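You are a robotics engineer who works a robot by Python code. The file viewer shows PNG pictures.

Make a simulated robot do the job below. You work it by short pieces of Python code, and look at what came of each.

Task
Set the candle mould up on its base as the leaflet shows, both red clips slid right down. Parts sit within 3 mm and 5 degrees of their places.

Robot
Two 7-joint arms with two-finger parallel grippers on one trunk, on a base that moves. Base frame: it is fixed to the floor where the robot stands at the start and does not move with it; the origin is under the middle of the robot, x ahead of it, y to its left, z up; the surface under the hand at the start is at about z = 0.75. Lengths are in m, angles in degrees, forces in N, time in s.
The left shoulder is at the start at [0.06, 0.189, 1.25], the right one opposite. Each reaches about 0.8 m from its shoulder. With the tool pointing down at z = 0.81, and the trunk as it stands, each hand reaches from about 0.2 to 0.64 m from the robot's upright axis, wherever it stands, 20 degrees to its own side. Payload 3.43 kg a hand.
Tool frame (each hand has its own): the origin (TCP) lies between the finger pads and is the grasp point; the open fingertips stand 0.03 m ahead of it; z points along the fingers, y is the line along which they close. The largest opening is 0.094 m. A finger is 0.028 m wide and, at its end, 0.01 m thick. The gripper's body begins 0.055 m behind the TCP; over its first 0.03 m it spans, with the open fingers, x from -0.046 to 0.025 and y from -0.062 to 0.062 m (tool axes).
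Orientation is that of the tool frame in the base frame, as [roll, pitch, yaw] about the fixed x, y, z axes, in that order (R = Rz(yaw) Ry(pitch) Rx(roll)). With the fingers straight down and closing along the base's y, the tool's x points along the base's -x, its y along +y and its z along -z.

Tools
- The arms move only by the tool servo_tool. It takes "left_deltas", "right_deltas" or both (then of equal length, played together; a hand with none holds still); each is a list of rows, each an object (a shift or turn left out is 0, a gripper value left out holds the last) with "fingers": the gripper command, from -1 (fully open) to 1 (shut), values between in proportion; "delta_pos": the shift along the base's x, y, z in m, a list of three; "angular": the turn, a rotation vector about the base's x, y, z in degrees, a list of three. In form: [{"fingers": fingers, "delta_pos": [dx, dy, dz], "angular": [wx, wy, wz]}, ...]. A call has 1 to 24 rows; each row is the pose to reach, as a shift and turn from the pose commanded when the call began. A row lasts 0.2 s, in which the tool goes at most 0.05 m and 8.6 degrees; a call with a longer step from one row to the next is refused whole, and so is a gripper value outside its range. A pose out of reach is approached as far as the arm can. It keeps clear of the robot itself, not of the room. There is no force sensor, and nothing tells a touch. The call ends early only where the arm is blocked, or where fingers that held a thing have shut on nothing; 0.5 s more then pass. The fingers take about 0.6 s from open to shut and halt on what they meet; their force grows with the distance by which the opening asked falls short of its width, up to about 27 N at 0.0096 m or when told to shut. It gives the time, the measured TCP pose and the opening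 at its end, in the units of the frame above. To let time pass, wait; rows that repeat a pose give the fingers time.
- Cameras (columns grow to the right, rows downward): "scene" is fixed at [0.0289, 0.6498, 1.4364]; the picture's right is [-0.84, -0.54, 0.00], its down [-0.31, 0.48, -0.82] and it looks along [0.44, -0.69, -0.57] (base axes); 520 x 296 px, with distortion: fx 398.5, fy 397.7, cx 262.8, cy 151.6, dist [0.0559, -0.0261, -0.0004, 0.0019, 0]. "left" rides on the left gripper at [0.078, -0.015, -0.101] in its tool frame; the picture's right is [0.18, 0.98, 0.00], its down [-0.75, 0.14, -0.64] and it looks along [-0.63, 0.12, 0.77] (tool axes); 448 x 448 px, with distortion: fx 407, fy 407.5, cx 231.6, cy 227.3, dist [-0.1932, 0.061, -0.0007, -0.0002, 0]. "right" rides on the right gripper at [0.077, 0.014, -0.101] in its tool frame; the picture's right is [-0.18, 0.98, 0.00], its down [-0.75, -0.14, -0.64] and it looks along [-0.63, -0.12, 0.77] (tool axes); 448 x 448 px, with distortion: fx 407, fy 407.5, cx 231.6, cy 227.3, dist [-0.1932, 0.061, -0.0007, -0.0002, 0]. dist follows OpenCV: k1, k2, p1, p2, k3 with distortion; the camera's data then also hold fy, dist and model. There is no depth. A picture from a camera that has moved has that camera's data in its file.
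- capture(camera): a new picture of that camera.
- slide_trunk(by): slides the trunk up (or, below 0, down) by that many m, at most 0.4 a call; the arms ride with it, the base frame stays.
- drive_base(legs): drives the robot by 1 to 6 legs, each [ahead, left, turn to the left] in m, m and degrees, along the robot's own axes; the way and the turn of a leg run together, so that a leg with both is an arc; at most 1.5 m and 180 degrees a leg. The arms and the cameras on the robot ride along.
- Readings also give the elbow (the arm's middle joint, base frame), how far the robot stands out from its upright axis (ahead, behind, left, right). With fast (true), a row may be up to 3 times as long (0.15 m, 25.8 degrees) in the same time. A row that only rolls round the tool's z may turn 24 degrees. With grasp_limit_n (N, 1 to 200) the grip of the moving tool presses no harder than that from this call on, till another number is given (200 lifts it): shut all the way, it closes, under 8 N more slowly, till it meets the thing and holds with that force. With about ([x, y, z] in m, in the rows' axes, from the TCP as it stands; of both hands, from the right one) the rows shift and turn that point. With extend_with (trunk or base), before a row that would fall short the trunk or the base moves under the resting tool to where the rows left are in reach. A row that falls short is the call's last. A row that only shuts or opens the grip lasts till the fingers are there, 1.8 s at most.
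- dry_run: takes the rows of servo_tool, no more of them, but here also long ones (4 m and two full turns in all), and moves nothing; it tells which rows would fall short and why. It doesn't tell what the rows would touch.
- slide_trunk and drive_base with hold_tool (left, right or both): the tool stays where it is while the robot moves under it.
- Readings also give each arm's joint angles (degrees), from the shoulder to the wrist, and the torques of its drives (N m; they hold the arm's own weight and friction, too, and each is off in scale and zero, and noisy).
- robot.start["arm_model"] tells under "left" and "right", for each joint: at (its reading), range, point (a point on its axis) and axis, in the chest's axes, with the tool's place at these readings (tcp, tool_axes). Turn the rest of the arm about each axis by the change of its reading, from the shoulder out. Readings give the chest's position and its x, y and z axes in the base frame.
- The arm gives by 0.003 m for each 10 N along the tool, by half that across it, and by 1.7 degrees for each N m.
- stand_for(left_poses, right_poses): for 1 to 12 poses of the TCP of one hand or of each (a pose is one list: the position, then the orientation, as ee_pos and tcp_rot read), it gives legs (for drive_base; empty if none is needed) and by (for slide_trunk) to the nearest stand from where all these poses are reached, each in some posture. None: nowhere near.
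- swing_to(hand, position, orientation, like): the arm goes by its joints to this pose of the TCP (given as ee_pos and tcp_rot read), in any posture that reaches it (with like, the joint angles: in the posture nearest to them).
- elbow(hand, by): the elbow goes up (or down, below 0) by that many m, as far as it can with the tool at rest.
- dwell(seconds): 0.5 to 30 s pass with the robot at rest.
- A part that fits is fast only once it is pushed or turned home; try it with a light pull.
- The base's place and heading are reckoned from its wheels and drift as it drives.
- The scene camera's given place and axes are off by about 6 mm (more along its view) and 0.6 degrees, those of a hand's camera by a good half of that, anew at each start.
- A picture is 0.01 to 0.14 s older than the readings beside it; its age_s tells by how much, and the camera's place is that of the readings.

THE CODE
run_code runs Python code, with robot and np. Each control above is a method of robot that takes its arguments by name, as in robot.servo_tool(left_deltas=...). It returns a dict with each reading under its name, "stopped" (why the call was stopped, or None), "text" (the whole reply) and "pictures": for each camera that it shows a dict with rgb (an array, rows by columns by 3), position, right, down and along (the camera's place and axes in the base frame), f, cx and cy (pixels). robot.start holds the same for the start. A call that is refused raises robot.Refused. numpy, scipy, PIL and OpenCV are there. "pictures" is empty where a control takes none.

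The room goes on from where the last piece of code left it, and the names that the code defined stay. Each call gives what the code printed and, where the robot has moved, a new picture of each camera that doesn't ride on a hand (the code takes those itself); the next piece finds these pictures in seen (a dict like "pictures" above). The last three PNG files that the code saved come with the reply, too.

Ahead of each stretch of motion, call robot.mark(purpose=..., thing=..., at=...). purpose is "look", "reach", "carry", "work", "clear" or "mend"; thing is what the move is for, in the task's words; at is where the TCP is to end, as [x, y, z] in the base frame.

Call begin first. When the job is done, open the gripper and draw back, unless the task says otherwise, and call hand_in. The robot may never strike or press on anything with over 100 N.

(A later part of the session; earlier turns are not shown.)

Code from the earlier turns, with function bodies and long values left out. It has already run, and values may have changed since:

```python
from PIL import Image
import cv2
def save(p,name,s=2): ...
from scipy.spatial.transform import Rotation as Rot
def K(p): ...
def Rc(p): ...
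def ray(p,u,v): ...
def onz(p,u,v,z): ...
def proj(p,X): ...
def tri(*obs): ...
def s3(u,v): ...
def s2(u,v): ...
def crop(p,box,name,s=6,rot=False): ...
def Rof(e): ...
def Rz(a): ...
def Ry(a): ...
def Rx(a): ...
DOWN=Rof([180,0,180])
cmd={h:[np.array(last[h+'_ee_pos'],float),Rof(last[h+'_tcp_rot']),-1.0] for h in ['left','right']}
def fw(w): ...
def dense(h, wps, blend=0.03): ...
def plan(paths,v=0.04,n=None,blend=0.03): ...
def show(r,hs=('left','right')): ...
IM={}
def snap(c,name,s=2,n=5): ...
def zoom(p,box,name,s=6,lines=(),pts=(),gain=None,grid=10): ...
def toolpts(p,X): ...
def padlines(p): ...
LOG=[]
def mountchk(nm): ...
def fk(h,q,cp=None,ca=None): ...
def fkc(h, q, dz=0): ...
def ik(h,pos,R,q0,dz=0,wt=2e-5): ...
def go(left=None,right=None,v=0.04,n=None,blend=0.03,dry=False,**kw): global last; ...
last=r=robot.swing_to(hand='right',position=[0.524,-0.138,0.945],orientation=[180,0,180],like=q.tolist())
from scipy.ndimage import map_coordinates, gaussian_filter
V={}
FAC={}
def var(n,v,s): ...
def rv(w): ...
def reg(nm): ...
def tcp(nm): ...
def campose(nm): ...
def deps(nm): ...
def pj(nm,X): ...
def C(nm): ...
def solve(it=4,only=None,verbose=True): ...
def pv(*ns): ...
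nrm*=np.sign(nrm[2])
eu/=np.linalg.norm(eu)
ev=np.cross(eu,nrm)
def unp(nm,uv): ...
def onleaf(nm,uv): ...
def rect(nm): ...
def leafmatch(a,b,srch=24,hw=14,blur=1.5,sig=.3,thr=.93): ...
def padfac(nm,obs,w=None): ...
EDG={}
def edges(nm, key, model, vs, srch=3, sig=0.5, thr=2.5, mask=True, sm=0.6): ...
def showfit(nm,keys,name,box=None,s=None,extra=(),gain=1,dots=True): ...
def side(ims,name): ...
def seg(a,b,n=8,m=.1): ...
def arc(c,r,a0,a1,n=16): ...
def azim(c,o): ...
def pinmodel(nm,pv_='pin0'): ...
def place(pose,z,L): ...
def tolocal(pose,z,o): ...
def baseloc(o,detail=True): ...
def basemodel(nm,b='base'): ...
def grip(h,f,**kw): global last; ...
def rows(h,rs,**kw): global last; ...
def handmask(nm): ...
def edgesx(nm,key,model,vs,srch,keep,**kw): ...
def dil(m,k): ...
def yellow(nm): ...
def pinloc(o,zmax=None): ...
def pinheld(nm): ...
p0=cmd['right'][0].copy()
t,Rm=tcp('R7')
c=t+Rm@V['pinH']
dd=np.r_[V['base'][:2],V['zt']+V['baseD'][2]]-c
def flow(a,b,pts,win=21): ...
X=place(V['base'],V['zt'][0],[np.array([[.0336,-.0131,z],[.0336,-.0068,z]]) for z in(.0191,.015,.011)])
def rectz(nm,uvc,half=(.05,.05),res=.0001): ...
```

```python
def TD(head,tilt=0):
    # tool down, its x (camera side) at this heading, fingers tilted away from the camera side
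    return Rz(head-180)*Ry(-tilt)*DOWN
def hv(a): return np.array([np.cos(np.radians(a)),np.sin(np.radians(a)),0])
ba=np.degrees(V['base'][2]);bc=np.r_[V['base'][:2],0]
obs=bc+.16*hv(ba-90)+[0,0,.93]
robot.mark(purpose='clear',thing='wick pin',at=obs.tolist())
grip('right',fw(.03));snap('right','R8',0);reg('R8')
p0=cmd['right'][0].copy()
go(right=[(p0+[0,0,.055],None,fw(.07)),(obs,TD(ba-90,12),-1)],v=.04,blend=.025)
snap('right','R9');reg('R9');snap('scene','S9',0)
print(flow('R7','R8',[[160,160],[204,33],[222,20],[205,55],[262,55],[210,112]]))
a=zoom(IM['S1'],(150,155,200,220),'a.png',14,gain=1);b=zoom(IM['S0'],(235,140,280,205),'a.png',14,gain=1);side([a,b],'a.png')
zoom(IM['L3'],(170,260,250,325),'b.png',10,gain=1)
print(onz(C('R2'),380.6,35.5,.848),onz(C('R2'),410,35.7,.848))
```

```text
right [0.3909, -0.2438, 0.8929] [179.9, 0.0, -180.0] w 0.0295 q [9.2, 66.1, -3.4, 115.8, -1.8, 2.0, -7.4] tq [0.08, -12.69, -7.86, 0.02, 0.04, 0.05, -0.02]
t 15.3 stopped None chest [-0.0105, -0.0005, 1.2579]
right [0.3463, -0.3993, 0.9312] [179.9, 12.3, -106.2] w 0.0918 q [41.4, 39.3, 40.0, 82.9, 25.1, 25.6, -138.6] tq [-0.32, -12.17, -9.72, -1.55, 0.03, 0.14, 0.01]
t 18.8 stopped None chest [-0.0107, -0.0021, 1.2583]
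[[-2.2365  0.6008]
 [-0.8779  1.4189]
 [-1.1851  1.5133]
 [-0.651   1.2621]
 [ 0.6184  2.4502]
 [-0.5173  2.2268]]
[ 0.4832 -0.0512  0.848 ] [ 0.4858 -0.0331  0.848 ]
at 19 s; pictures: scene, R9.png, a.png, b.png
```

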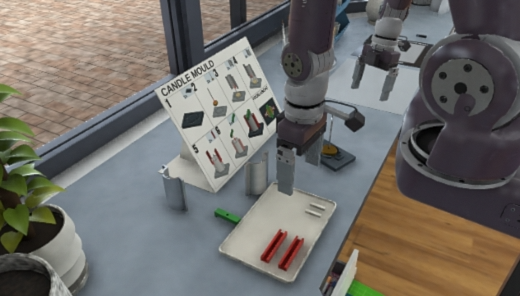

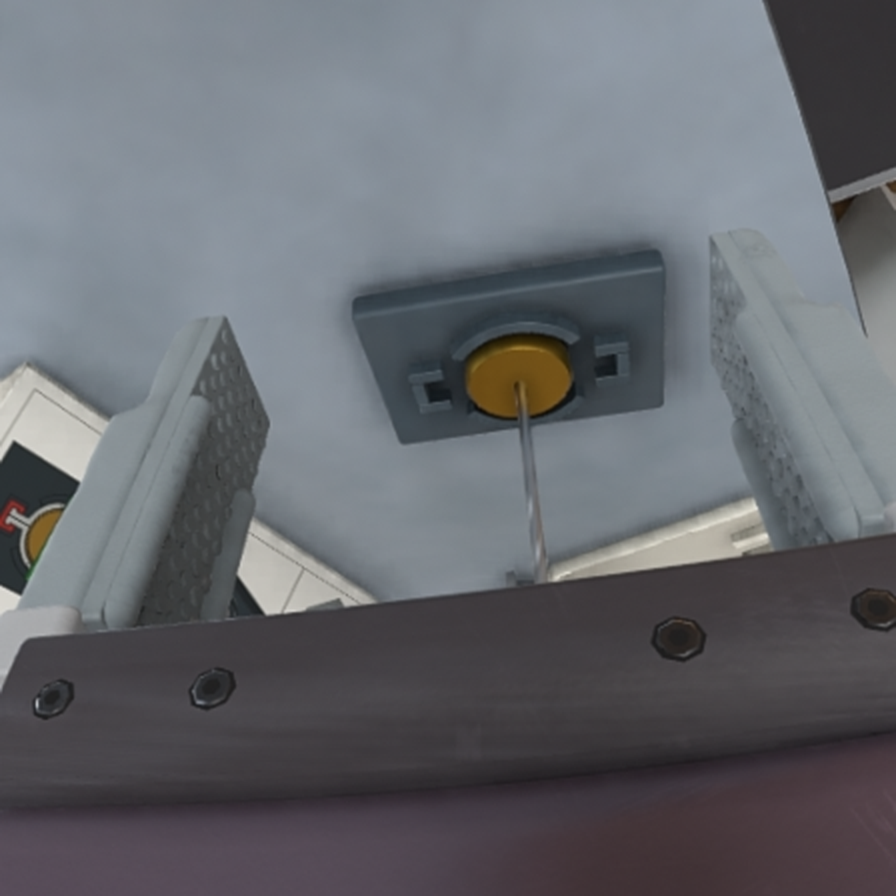

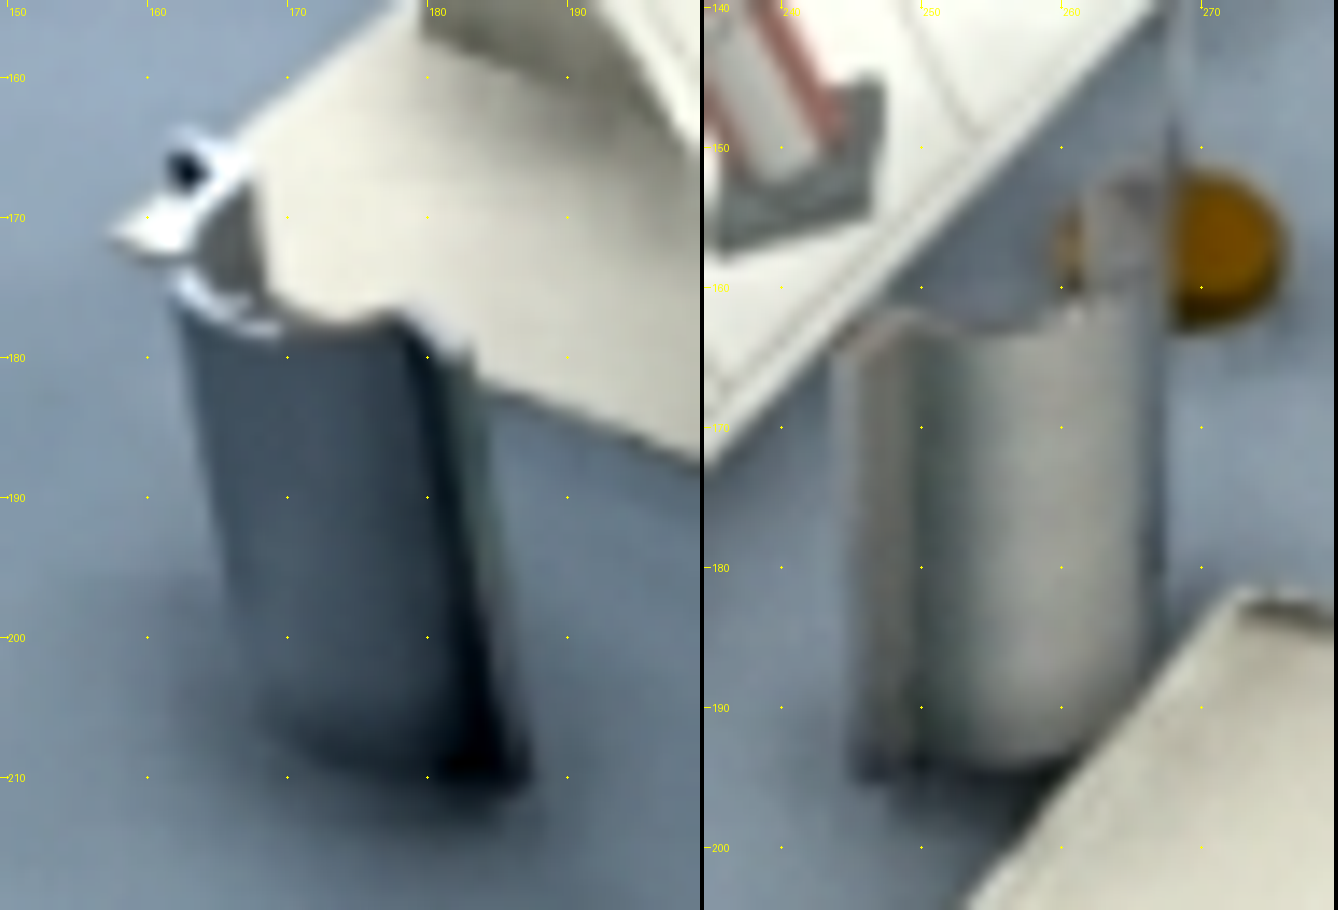

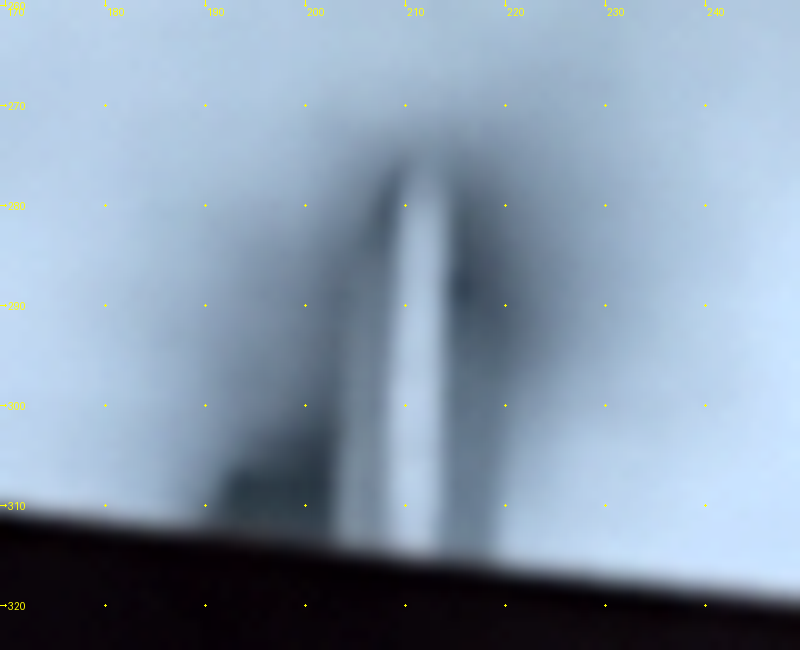

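```python
var('baseT',[.0145],[.0005]);var('pin1',V['base'][:2],[.003,.003]);var('baseC',[.001],[.001])
def baseloc(o,detail=True):
    L,W,T,Hh,ri,ro,pi_,po,x0,x1,x2=V['baseD'];out=[];cb=V['baseC'][0]
    for s in(-1,1):
        if s*o[0]<.06: out.append(seg([s*L,-W,T],[s*L,W,T],10))
        if s*o[0]>.13: out.append(seg([s*L,-W,cb],[s*L,W,cb],10))
        if s*o[1]<.04: out.append(seg([-L,s*W,T],[L,s*W,T],14))
        if s*o[1]>.11: out.append(seg([-L,s*W,cb],[L,s*W,cb],14))
        if detail:
            z=T+Hh
            out+=[arc([0,0,z],ri,s*90-45,s*90+45,12),arc([0,0,z],ro,s*90-45,s*90+45,12),seg([s*x1,-pi_,z],[s*x1,pi_,z],4,.2),seg([s*x2,-po,z],[s*x2,po,z],6)]
            for t in(-1,1): out+=[seg([s*x0,t*pi_,z],[s*x1,t*pi_,z],3,.25),seg([s*x0,t*po,z],[s*x2,t*po,z],4,.15),seg([s*x0,t*pi_,z],[s*x0,t*po,z],2,.35)]
    return out
BV=['base','baseD','zt','baseC']
FAC['ringH']=(['baseD','baseT','baseC'],lambda:np.array([(V['baseD'][2]+V['baseD'][3]-V['baseT'][0]-.0074)/.0004,(V['baseT'][0]-V['baseD'][2]-V['baseC'][0])/.0005]))
def pin1model(nm,k='pin1',part=slice(None)):
    def f():
        c=np.r_[V[k],V['zt']+V['baseT']];return [c+x for x in pinloc(campose(nm)[0]-c)[part]]
    return f
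def nopin(nm):
    k=(~dil(yellow(nm),3)).astype(np.uint8);q=pj(nm,[[*V['pin1'],.77],[*V['pin1'],.9]]).astype(int);cv2.line(k,tuple(map(int,q[0])),tuple(map(int,q[1])),0,16);return k
for sr in(3,1.5):
    for nm in('R0','S0'): edges(nm,'base',basemodel(nm),BV,1.5,thr=1.2)
    for nm in('R6','R7','R8','R9'): edgesx(nm,'base',basemodel(nm),BV,sr if nm in('R8','R9') else 1.5,nopin(nm),thr=1.2)
    for nm in('R8','R9'): edges(nm,'pin1',pin1model(nm),['pin1','zt','baseT','pinD','pinR'],sr)
    solve(4)
pv('base','baseD','baseT','baseC','zt','pin1','pinD','pinR','m_right','v_R8','v_R9')
showfit('R9',['base','pin1'],'a.png')
for n,a,b in(('B',(182.8,179),(164,164.5)),('A',(243.5,164),(265,151.5))):
    A=onz(C('S1'),*a,.848);B=onz(C('S1'),*b,.848);print(n,A,B,(A+B)/2,np.linalg.norm(A-B),azim(A,B))
print(onz(C('L3'),211.5,276,.748),onz(C('S1'),186.5,211,.748))
```

```text
rms 0.5702311584936121 n 1569 params 129
rms 0.5208944571733167 n 1560 params 129
base [ 0.3904 -0.2441 -0.2867] +- [0.0004 0.0002 0.0016]
baseD [0.0654 0.0447 0.0126 0.009  0.0287 0.0341 0.0067 0.013  0.0333 0.0429 0.048 ] +- [0.0002 0.0001 0.0004 0.0002 0.0001 0.0001 0.0001 0.0001 0.0001 0.0001 0.0001]
baseT [0.0153] +- [0.0003]
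baseC [0.0017] +- [0.0003]
zt [0.7508] +- [0.0008]
pin1 [ 0.3912 -0.2444] +- [0.0004 0.0002]
pinD [0.0222 0.0096 0.0025 0.1308] +- [0.0001 0.0002 0.     0.0007]
pinR [0.0235] +- [0.0001]
m_right [ 5.0355 -0.5304 -4.9715  0.0136 -0.248   0.0768] +- [0.5344 0.1963 0.7308 0.0797 0.1149 0.0875]
v_R8 [-0.3685 -0.0345 -0.073   0.0067 -0.0017  0.0427] +- [0.2542 0.2283 0.2767 0.0513 0.0729 0.062 ]
v_R9 [ 0.023  -0.0933 -0.1152 -0.0209  0.0205  0.0109] +- [0.3621 0.4401 0.3761 0.0698 0.0596 0.0671]
B [0.583  0.1524 0.848 ] [0.6602 0.1353 0.848 ] [0.6216 0.1438 0.848 ] 0.07910496147133056 -12.506228019067274
A [0.4976 0.0276 0.848 ] [ 0.4823 -0.0461  0.848 ] [ 0.4899 -0.0093  0.848 ] 0.07526453010607562 -101.79391061385209
[0.5804 0.1551 0.748 ] [0.5833 0.1557 0.748 ]
at 19 s; pictures: a.png
```

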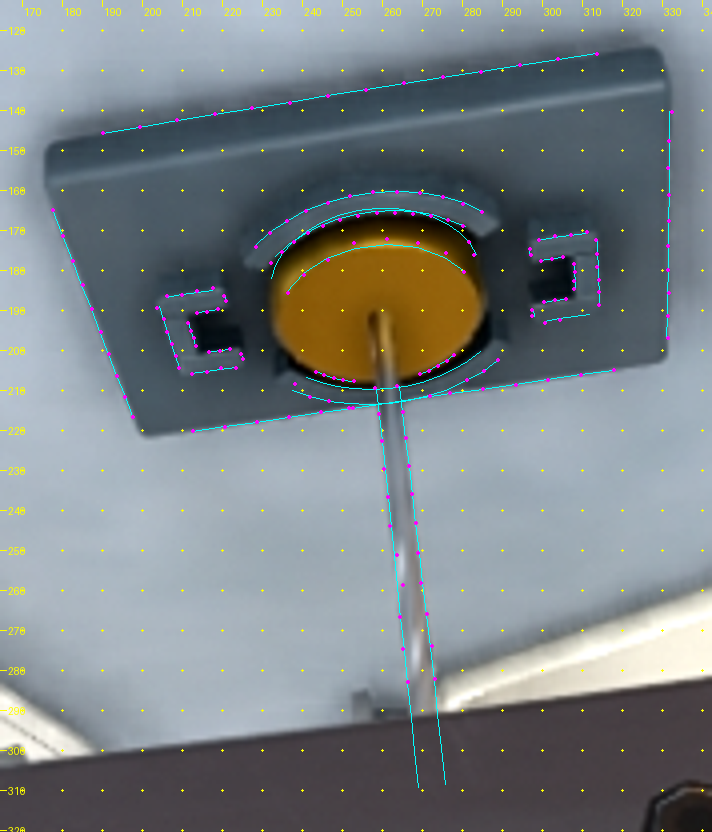

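```python
robot.mark(purpose='reach',thing='first mould half',at=[0.579,0.155,0.862])
go(left=[([0.579,0.155,0.915],TD(167.5),fw(.06))])
snap('left','L4');reg('L4');snap('scene','S10',3)
zoom(IM['L4'],(150,40,330,300),'a.png',5,gain=1)
```

```text
left [0.5802, 0.1524, 0.9119] [179.8, -0.1, 167.8] w 0.0608 q [-3.8, 74.3, 10.4, 49.9, -0.2, 46.0, -8.2] tq [0.18, -19.18, -10.28, -5.4, -0.09, 0.02, -0.01]
t 22.0 stopped None chest [-0.0097, -0.0005, 1.254]
at 22 s; pictures: scene, L4.png, S10.png, a.png
```

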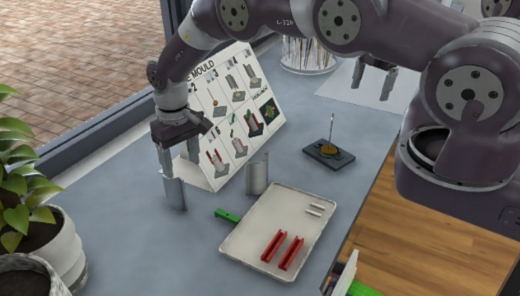

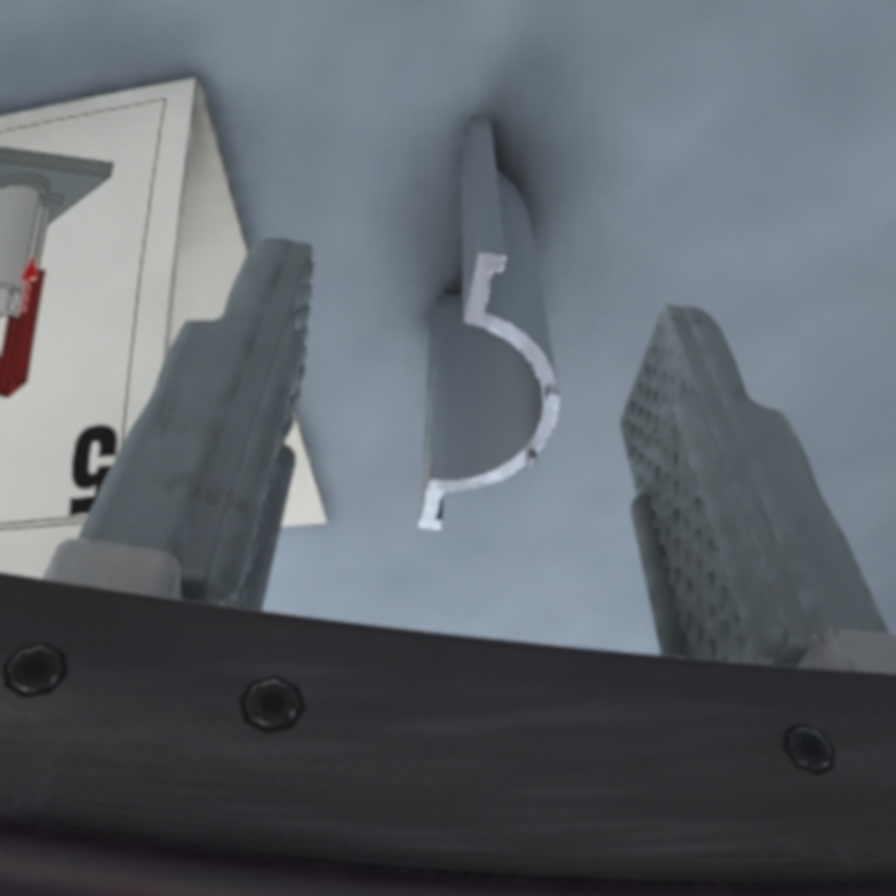

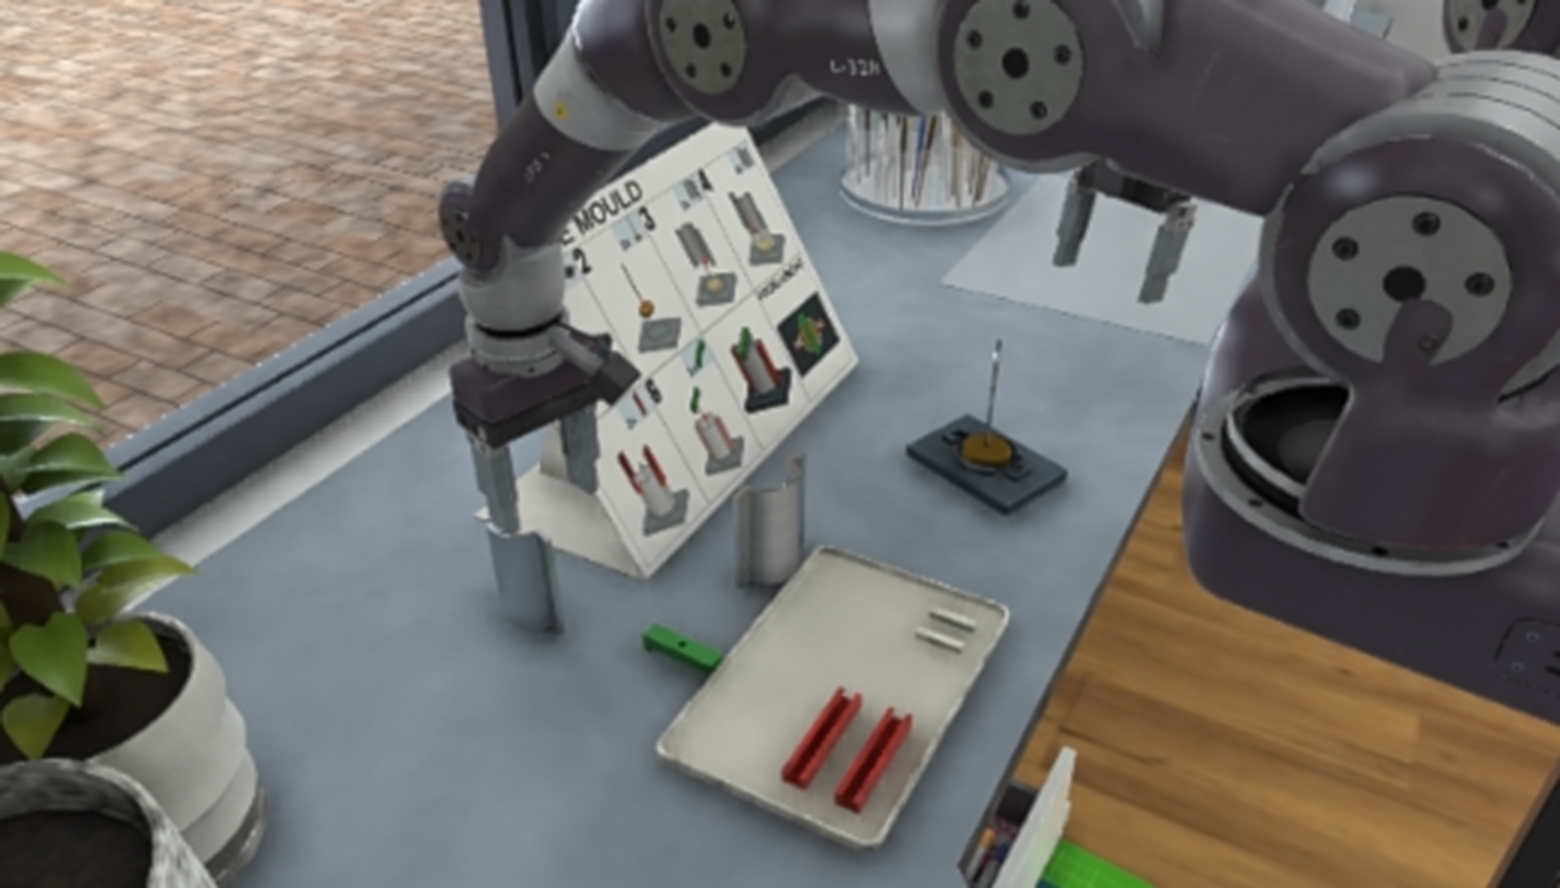

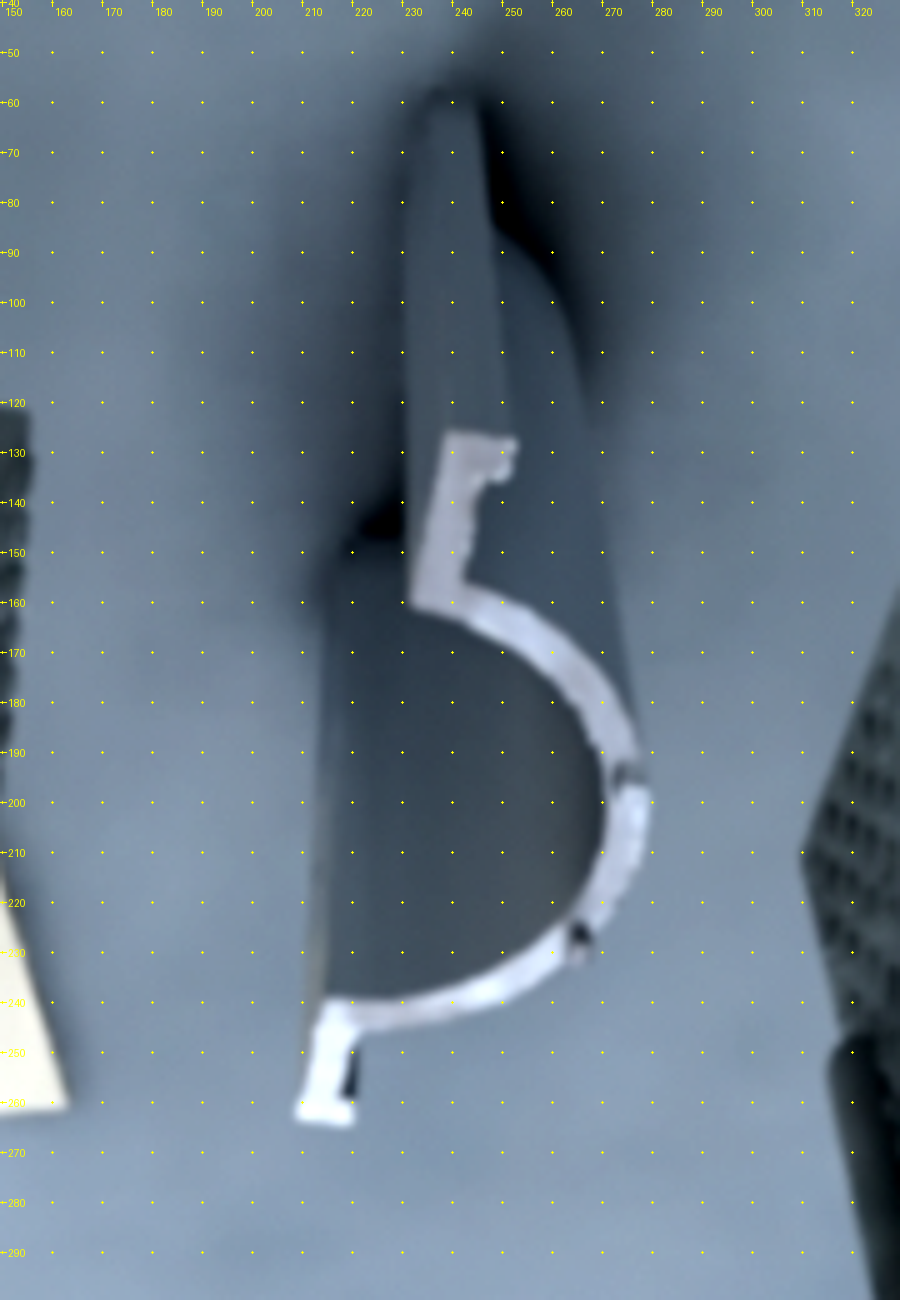

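```python
def inpoly(P_,poly):
    x,y=P_[...,0],P_[...,1];ins=np.zeros(x.shape,bool)
    for (x1,y1),(x2,y2) in zip(poly,np.roll(poly,-1,0)):
        if y1!=y2: ins^=((y1>y)!=(y2>y))&(x<(x2-x1)*(y-y1)/(y2-y1)+x1)
    return ins
class Obj:
    def __init__(s,name,pose,curves,prisms,vs): s.name,s.pose,s.curves,s.prisms,s.vs=name,pose,curves,prisms,list(vs)
    def hides(s,X,o):
        t,Rm=s.pose();Xl=(X-t)@Rm;ol=(o-t)@Rm;d=ol-Xl;d/=np.linalg.norm(d,axis=1)[:,None]
        Q=Xl[:,None]+np.arange(.0012,.17,.0008)[None,:,None]*d[:,None];h=np.zeros(len(X),bool)
        for poly,z0,z1 in s.prisms(): h|=(inpoly(Q,np.array(poly))&(Q[...,2]>z0)&(Q[...,2]<z1)).any(1)
        return h
    def model(s,nm,sel=None):
        t,Rm=s.pose();ol=(campose(nm)[0]-t)@Rm;curves=s.curves;pose=s.pose
        def f():
            t,Rm=pose();return [t+c@Rm.T for c in (curves(ol) if sel is None else curves(ol,sel))]
        return f
def fit_edges(nm,ob,srch=3,occ=(),sel=None,sig=.5,thr=2.,keep=None,sm=.6,chan=None):
    model=ob.model(nm,sel);p=IM[nm];im=p.get('f32',p['rgb']).astype(float)
    if chan is not None: im=np.repeat(chan(im)[...,None],3,2)
    im=np.stack([gaussian_filter(im[...,k],sm) for k in range(3)],-1)
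    hm=handmask(nm)*(1 if keep is None else keep);cs=model();X=np.vstack(cs);o=campose(nm)[0];hid=ob.hides(X,o)
    for b in occ:
        if b is not ob: hid|=b.hides(X,o)
    N=[]
    for c in cs:
        t=np.gradient(pj(nm,c),axis=0);t/=np.linalg.norm(t,axis=1)[:,None]+1e-12;N.append(np.c_[-t[:,1],t[:,0]])
    U=pj(nm,X);N=np.vstack(N);s=np.arange(-srch-.5,srch+.51,.25);Q=U[:,None]+s[None,:,None]*N[:,None]
    pr=np.stack([map_coordinates(im[...,k],[Q[...,1],Q[...,0]],order=3,mode='nearest') for k in range(3)],-1)
    g=np.linalg.norm(np.gradient(pr,axis=1),axis=2)*4/np.sqrt(3);ok=[];E=[];Wt=[]
    for i in range(len(U)):
        u,v=U[i]
        if hid[i] or not(2<u<im.shape[1]-3 and 2<v<im.shape[0]-3) or not hm[int(v),int(u)]: continue
        pk=[j for j in range(1,len(s)-1) if g[i,j]>=g[i,j-1] and g[i,j]>g[i,j+1] and g[i,j]>thr]
        if not pk: continue
        j=max(pk,key=lambda j:g[i,j]*np.exp(-.5*(s[j]/(srch*.8))**2))
        d=.5*(g[i,j-1]-g[i,j+1])/(g[i,j-1]-2*g[i,j]+g[i,j+1]);ok.append(i);E.append(U[i]+(s[j]+d*.25)*N[i]);Wt.append(1/np.hypot(1,3/g[i,j]))
    key=ob.name
    if not ok: FAC.pop((key,nm),None);EDG[key,nm]=(np.zeros((0,2)),model);print('no edges',key,nm);return
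    E=np.array(E);Nn=N[ok]*np.array(Wt)[:,None]/sig
    def vis():
        out=[];i=0
        for c in model():
            h=hid[i:i+len(c)];i+=len(c);idx=np.where(~h)[0]
            for run in np.split(idx,np.where(np.diff(idx)>1)[0]+1):
                if len(run)>1: out.append(c[run])
        return out
    EDG[key,nm]=(E,vis);FAC[key,nm]=(deps(nm)+ob.vs,lambda:((pj(nm,np.vstack(model())[ok])-E)*Nn).sum(1))
def Rzm(a): c,s=np.cos(a),np.sin(a);return np.array([[c,-s,0],[s,c,0],[0,0,1.]])
var('halfD',[.024,.0275,.042,.004,.006,.004,.1],[.0005]*6+[.003])
def halfpoly():
    ri,ro,W,tf,tl,wl,H=V['halfD'];a=np.degrees(np.arcsin(tf/ro))
    return np.vstack([[[W,0],[W,tl],[W-wl,tl],[W-wl,tf]],arc([0,0,0],ro,a,180-a,24)[:,:2],[[-W+wl,tf],[-W+wl,tl],[-W,tl],[-W,0]],arc([0,0,0],ri+.0001,180,0,24)[:,:2]])
def halfprisms(): return [(halfpoly(),0,V['halfD'][6])]
def halfcurves(o,sel='tvb'):
    ri,ro,W,tf,tl,wl,H=V['halfD'];out=[]
    for z in [H]*('t' in sel)+[0]*('b' in sel):
        for a0,a1,n in((16,58,6),(80,100,3),(122,164,6)): out+=[arc([0,0,z],ro,a0,a1,n),arc([0,0,z],ri,a0-6*(a0<20),a1+6*(a1>160),n)]
        for s in(-1,1):
            out+=[seg([s*W,0,z],[s*W,tl,z],3,.25),seg([s*.029,tf,z],[s*.033,tf,z],2,.2),seg([s*W,tl,z],[s*(W-wl),tl,z],2,.4)]
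            if 'p' not in sel: out.append(seg([s*ri,0,z],[s*W,0,z],6,.12))
    if 'v' in sel:
        for s in(-1,1):
            for x,y in((W,tl),)+(() if 'p' in sel else((W,0),(ri,0))): out.append(seg([s*x,y,0],[s*x,y,H],8,.06))
        a=np.arctan2(o[1],o[0]);d=np.arccos(min(1,.0275/np.hypot(o[0],o[1])))
        for b in(a-d,a+d):
            if np.sin(b)>.25: out.append(seg([ro*np.cos(b),ro*np.sin(b),0],[ro*np.cos(b),ro*np.sin(b),H],8,.06))
    return out
def planar(k,zf): return lambda:(np.r_[V[k][:2],zf()],Rzm(V[k][2]))
ztf=lambda:V['zt'][0];zbf=lambda:V['zt'][0]+V['baseT'][0]
A_=onz(C('L4'),238.8,125.5,.851);B_=onz(C('L4'),208.5,263.8,.851);print(A_,B_,np.linalg.norm(A_-B_),azim(A_,B_))
var('hB0',[*((A_+B_)/2)[:2],np.radians(azim(A_,B_))],[.01,.01,.1])
HB0=Obj('hB0',planar('hB0',ztf),halfcurves,halfprisms,['hB0','zt','halfD'])
A_=onz(C('R2'),380.6,35.5,.851);B_=onz(C('R2'),410,35.7,.851);a=azim(A_,B_);print(a)
var('hA0',[*(A_+.042*hv(a))[:2],np.radians(a)],[.01,.01,.1])
HA0=Obj('hA0',planar('hA0',ztf),halfcurves,halfprisms,['hA0','zt','halfD'])
leafmatch('R1','L4',srch=12,thr=.9);leafmatch('L4','S1',srch=12,blur=3.5,hw=20,thr=.9)
FAC['lc']=(deps('L3')+deps('L4')+['leaf'],lambda:(pj('L3',onleaf('L4',np.array([s2(165,99),s2(113,164)])))-np.array([s2(270,526),s2(238,565)]))/.8)
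for sr in(3,1.5):
    fit_edges('L4',HB0,sr);fit_edges('S1',HB0,1.5,sel='v',sig=.7);fit_edges('R2',HA0,sr);fit_edges('S10',HA0,1.5,sel='v',sig=.7)
    solve(3)
pv('hB0','hA0','halfD','zt','m_left','v_L4');print(np.degrees(V['hB0'][2]),np.degrees(V['hA0'][2]),FAC['lc'][1]())
side([showfit('L4',['hB0'],'a.png',s=5),showfit('S1',['hB0'],'a.png',s=8),showfit('S10',['hA0'],'a.png',s=8)],'a.png')
showfit('R2',['hA0'],'b.png',box=(340,0,448,60))
a=zoom(IM['L4'],(130,110,170,200),'c.png',10,padlines(C('L4')),gain=1);b=zoom(IM['L4'],(300,140,350,230),'c.png',10,gain=1);side([a,b],'c.png')
```

```text
[0.5781 0.154  0.851 ] [0.6592 0.1358 0.851 ] 0.08314168784984587 -12.682080215316509
81.73898926068122
R1 L4 5
L4 S1 6
rms 0.5377865781074977 n 1786 params 148
rms 0.5316885509607772 n 1787 params 148
hB0 [ 0.6201  0.1451 -0.2176] +- [0.0006 0.0004 0.0024]
hA0 [ 0.4879 -0.0103  1.4235] +- [0.0005 0.0004 0.0078]
halfD [0.0238 0.0278 0.0419 0.0041 0.0058 0.004  0.0992] +- [0.0001 0.0001 0.0002 0.0001 0.0001 0.0005 0.0004]
zt [0.7507] +- [0.0007]
m_left [-0.0004 -3.132   4.7032 -0.2015 -0.2023  0.17  ] +- [0.5021 0.3079 0.73   0.1171 0.1434 0.1123]
v_L4 [ 0.2084 -0.0299  0.2191  0.0273 -0.0107  0.0107] +- [0.3854 0.3973 0.4107 0.0731 0.0744 0.076 ]
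-12.468553758537375 81.56147806981477 [[-1.7211  1.2116]
 [ 0.5537 -0.6488]]
at 22 s; pictures: a.png, b.png, c.png
```

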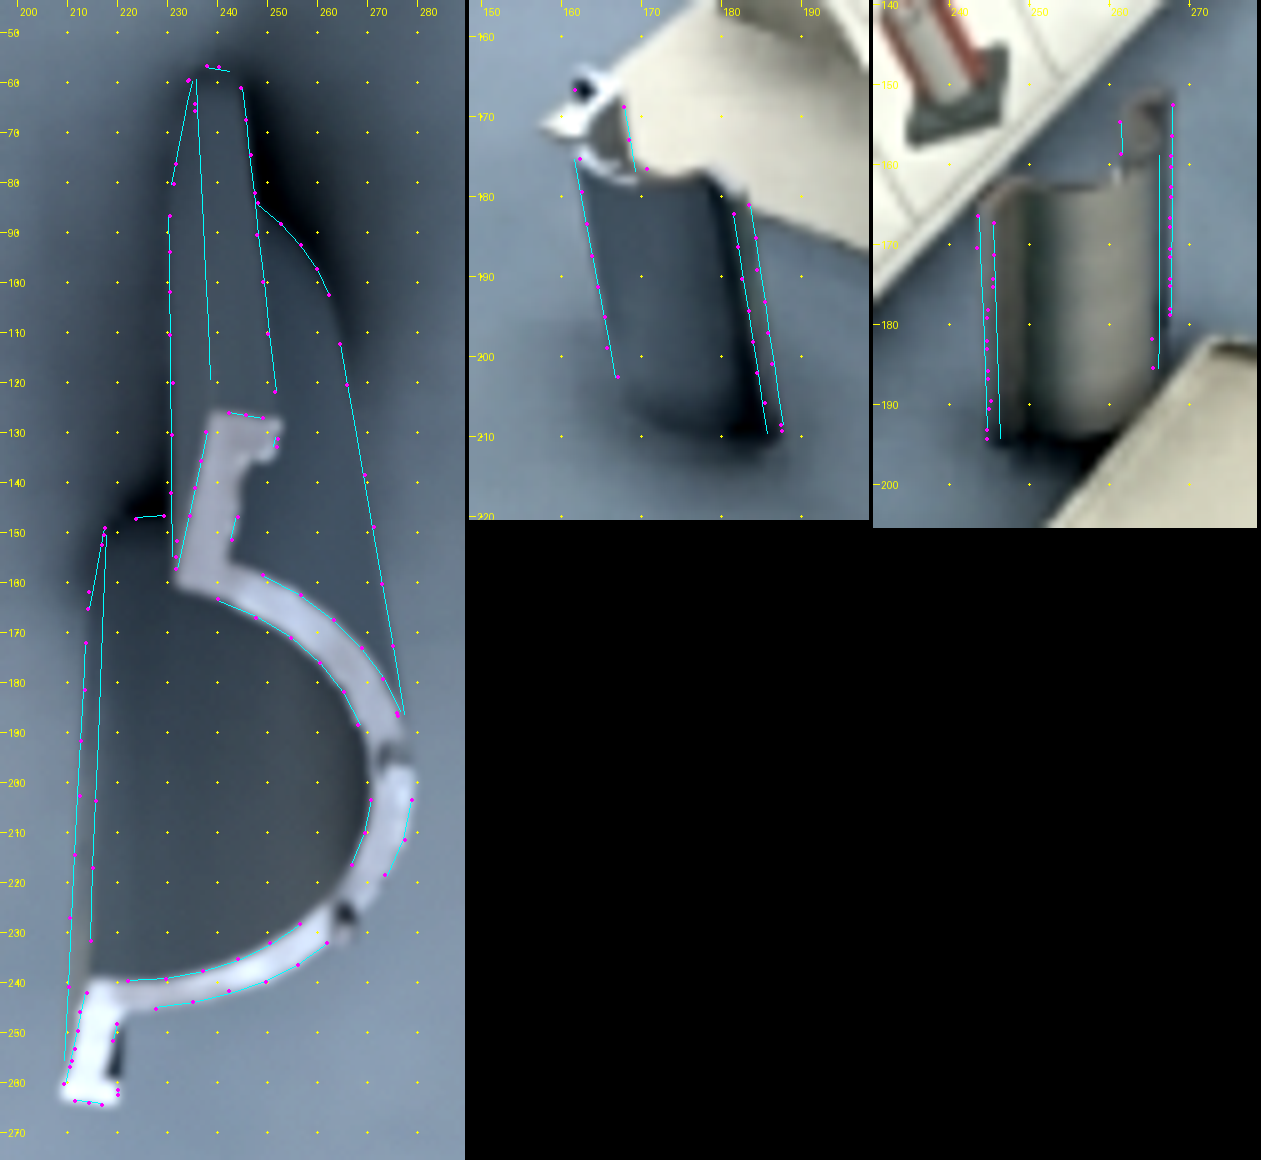

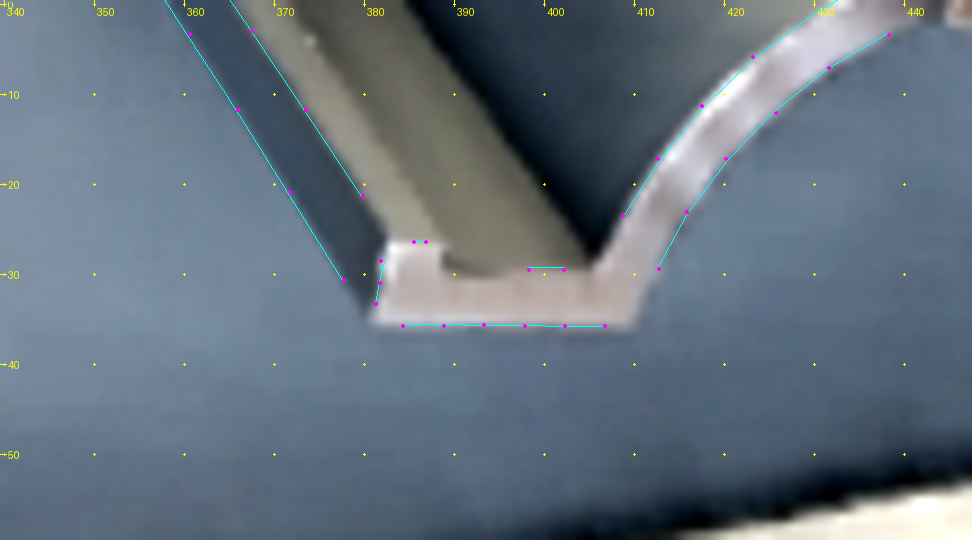

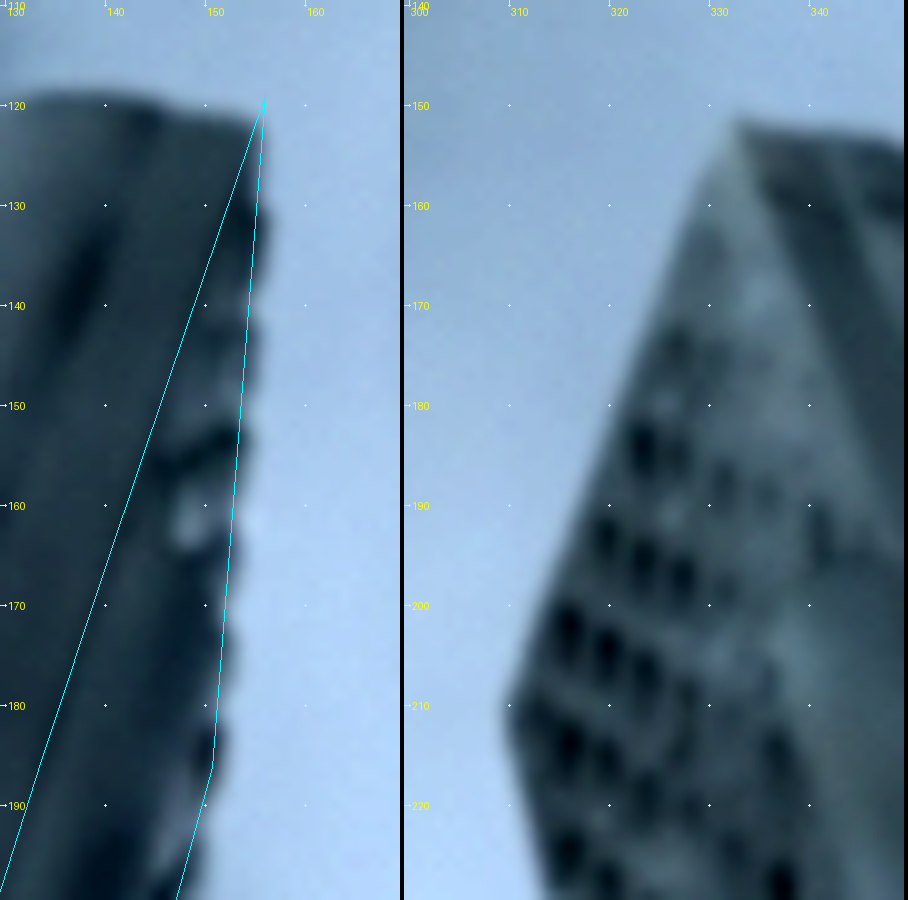

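```python
padfac('L4',[[1,-1,155,121,.5,.5],[1,1,332,151,.7,.5],[-1,1,309,210.5,.5,1]])
def sync(nm):
    t,Rm=tcp(nm);h=IM[nm]['cam'];print('sync',h,t-cmd[h][0],(Rot.from_matrix(Rm)*cmd[h][1].inv()).as_rotvec(degrees=True));cmd[h][0]=t.copy();cmd[h][1]=Rot.from_matrix(Rm)
sync('L4')
t,Rm=HB0.pose();gp=t+Rm@[-.0445,.003,V['halfD'][6]+.012];gR=TD(180+np.degrees(V['hB0'][2]));print(gp)
robot.mark(purpose='reach',thing='first mould half',at=gp.tolist())
go(left=[(gp+[0,0,.03],gR,fw(.035)),(gp,gR,fw(.022))],v=.02,blend=.01)
snap('left','L5');reg('L5')
for sr in(3,1.5): fit_edges('L5',HB0,sr);solve(3)
showfit('L5',['hB0'],'a.png')
t,Rm=HB0.pose();tt,Rt=tcp('L5');print(Rm.T@(tt+Rt@[0,0,.02]-t),Rot.from_matrix(Rm.T@Rt).as_euler('xyz',degrees=True));pv('m_left','v_L5','hB0')
```

```text
sync left [ 0.0016 -0.0019 -0.0026] [0.3085 0.0556 0.2538]
[0.5773 0.1576 0.8619]
left [0.5777, 0.1586, 0.8628] [-179.7, 0.0, 167.4] w 0.0219 q [-3.1, 82.8, 9.3, 44.0, 0.5, 44.4, -10.0] tq [0.16, -19.68, -9.86, -4.82, -0.04, 0.0, -0.01]
t 23.5 stopped None chest [-0.0096, -0.0005, 1.254]
rms 0.540245537961839 n 1829 params 154
rms 0.5311730863067007 n 1831 params 154
[-0.0432  0.0043  0.0922] [-179.7323    0.0037  179.7992]
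m_left [ 0.0387 -3.2454  4.524  -0.2097 -0.198   0.1255] +- [0.4822 0.2559 0.7141 0.1043 0.1366 0.1047]
v_L5 [ 0.6611  0.0369  0.6422  0.0182 -0.0126  0.0115] +- [0.3451 0.3161 0.362  0.0652 0.0712 0.0774]
hB0 [ 0.6196  0.1451 -0.2168] +- [0.0005 0.0003 0.0022]
at 24 s; pictures: scene, L5.png, a.png
```

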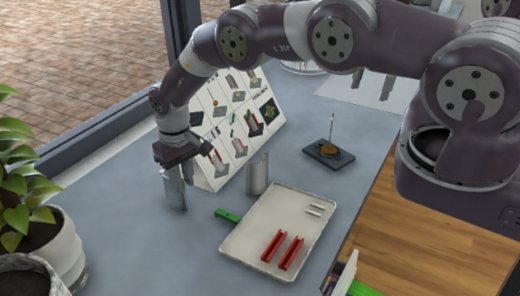

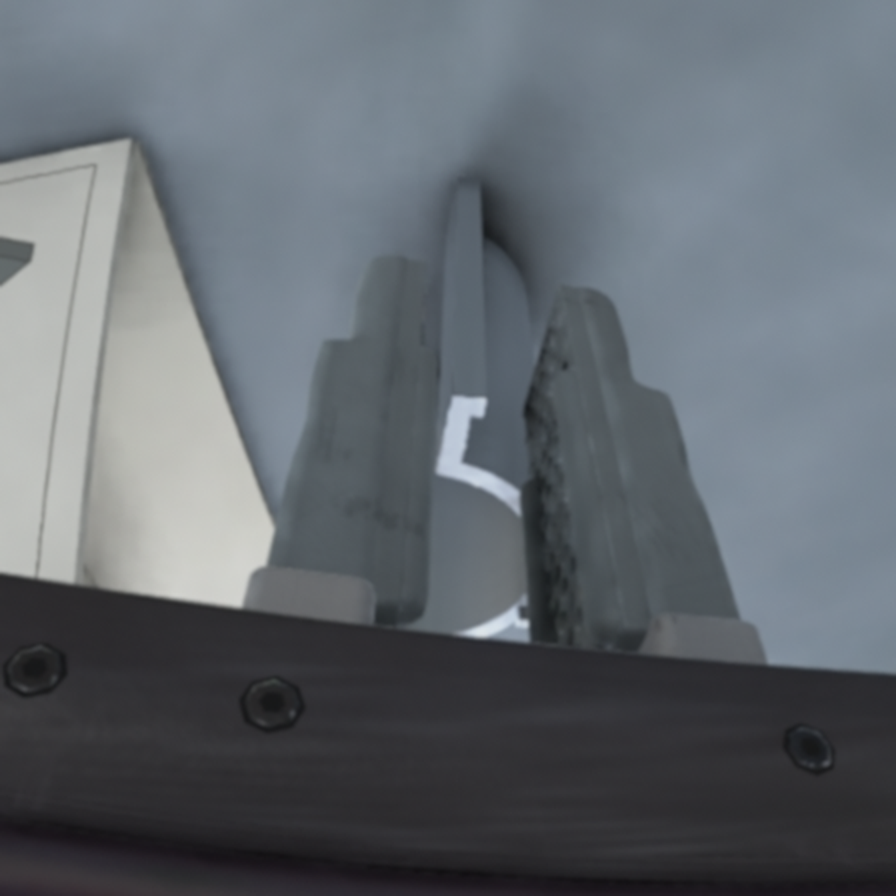

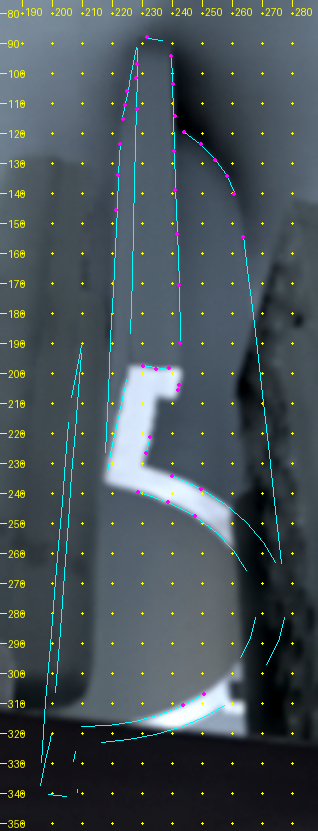

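```python
sync('L5')
d=Rm@[-.0005,-.0013,0]
rows('left',[(d,fw(.016)),(d,1),(d,1)])
snap('left','L6',0);reg('L6')
assert .002<last['left_gripper_width']<.008
t,Rm=HB0.pose();tt,Rt=tcp('L6')
def held(name,h,t0,R0,curves,prisms,vs,st=.001,sr=.01):
    var(name,np.zeros(6),np.r_[np.ones(3)*st,np.ones(3)*sr])
    def rel(): return t0+V[name][:3],rv(V[name][3:])@R0
    def at(nm):
        def pose():
            tt,Rt=tcp(nm);a,b=rel();return tt+Rt@a,Rt@b
        return Obj(name,pose,curves,prisms,[name,'v_'+nm]+list(vs))
    at.rel=rel;return at
def tcp_for(at,t,Rm):
    a,b=at.rel();Rt=Rm@b.T;return t-Rt@a,Rot.from_matrix(Rt)
HBh=held('hBh','left',Rt.T@(t-tt),Rt.T@Rm,halfcurves,halfprisms,['halfD'],[.002,.002,.0005],.02)
Rb=Rzm(V['base'][2]);bc=np.r_[V['base'][:2],zbf()]
tp,tR=tcp_for(HBh,bc+Rb@[0,.003,.02],Rb);print(tp)
p0=cmd['left'][0].copy()
robot.mark(purpose='carry',thing='first mould half',at=(tp-[0,0,.02]).tolist())
go(left=[(p0+[0,0,.05],),([.455,.09,1.0],tR),([.39,-.09,1.0],tR),(tp+[0.004,.015,.04],tR),(tp,tR)],v=.036,blend=.03)
snap('left','L7');reg('L7');snap('right','R10');reg('R10');snap('scene','S11',3)
```

```text
sync left [0.0011 0.001  0.0011] [-0.2621  0.0546 -0.1547]
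left [0.5782, 0.1575, 0.8629] [-179.8, 0.1, 167.4] w 0.0055 q [-3.2, 82.1, 9.7, 44.7, 0.4, 43.8, -9.7] tq [0.38, -19.31, -10.13, -5.1, -0.05, 0.1, 0.0]
t 24.4 stopped None chest [-0.0096, -0.0005, 1.254]
[ 0.35   -0.226   0.8988]
left [0.3477, -0.2268, 0.8983] [-179.9, 0.0, 163.3] w 0.0055 q [-54.2, 69.6, 15.8, 55.1, 0.8, 39.6, 37.0] tq [0.71, -18.69, -10.63, -5.29, 0.03, 0.09, -0.05]
t 29.3 stopped None chest [-0.0109, -0.0016, 1.2541]
at 29 s; pictures: scene, L7.png, R10.png, S11.png
```

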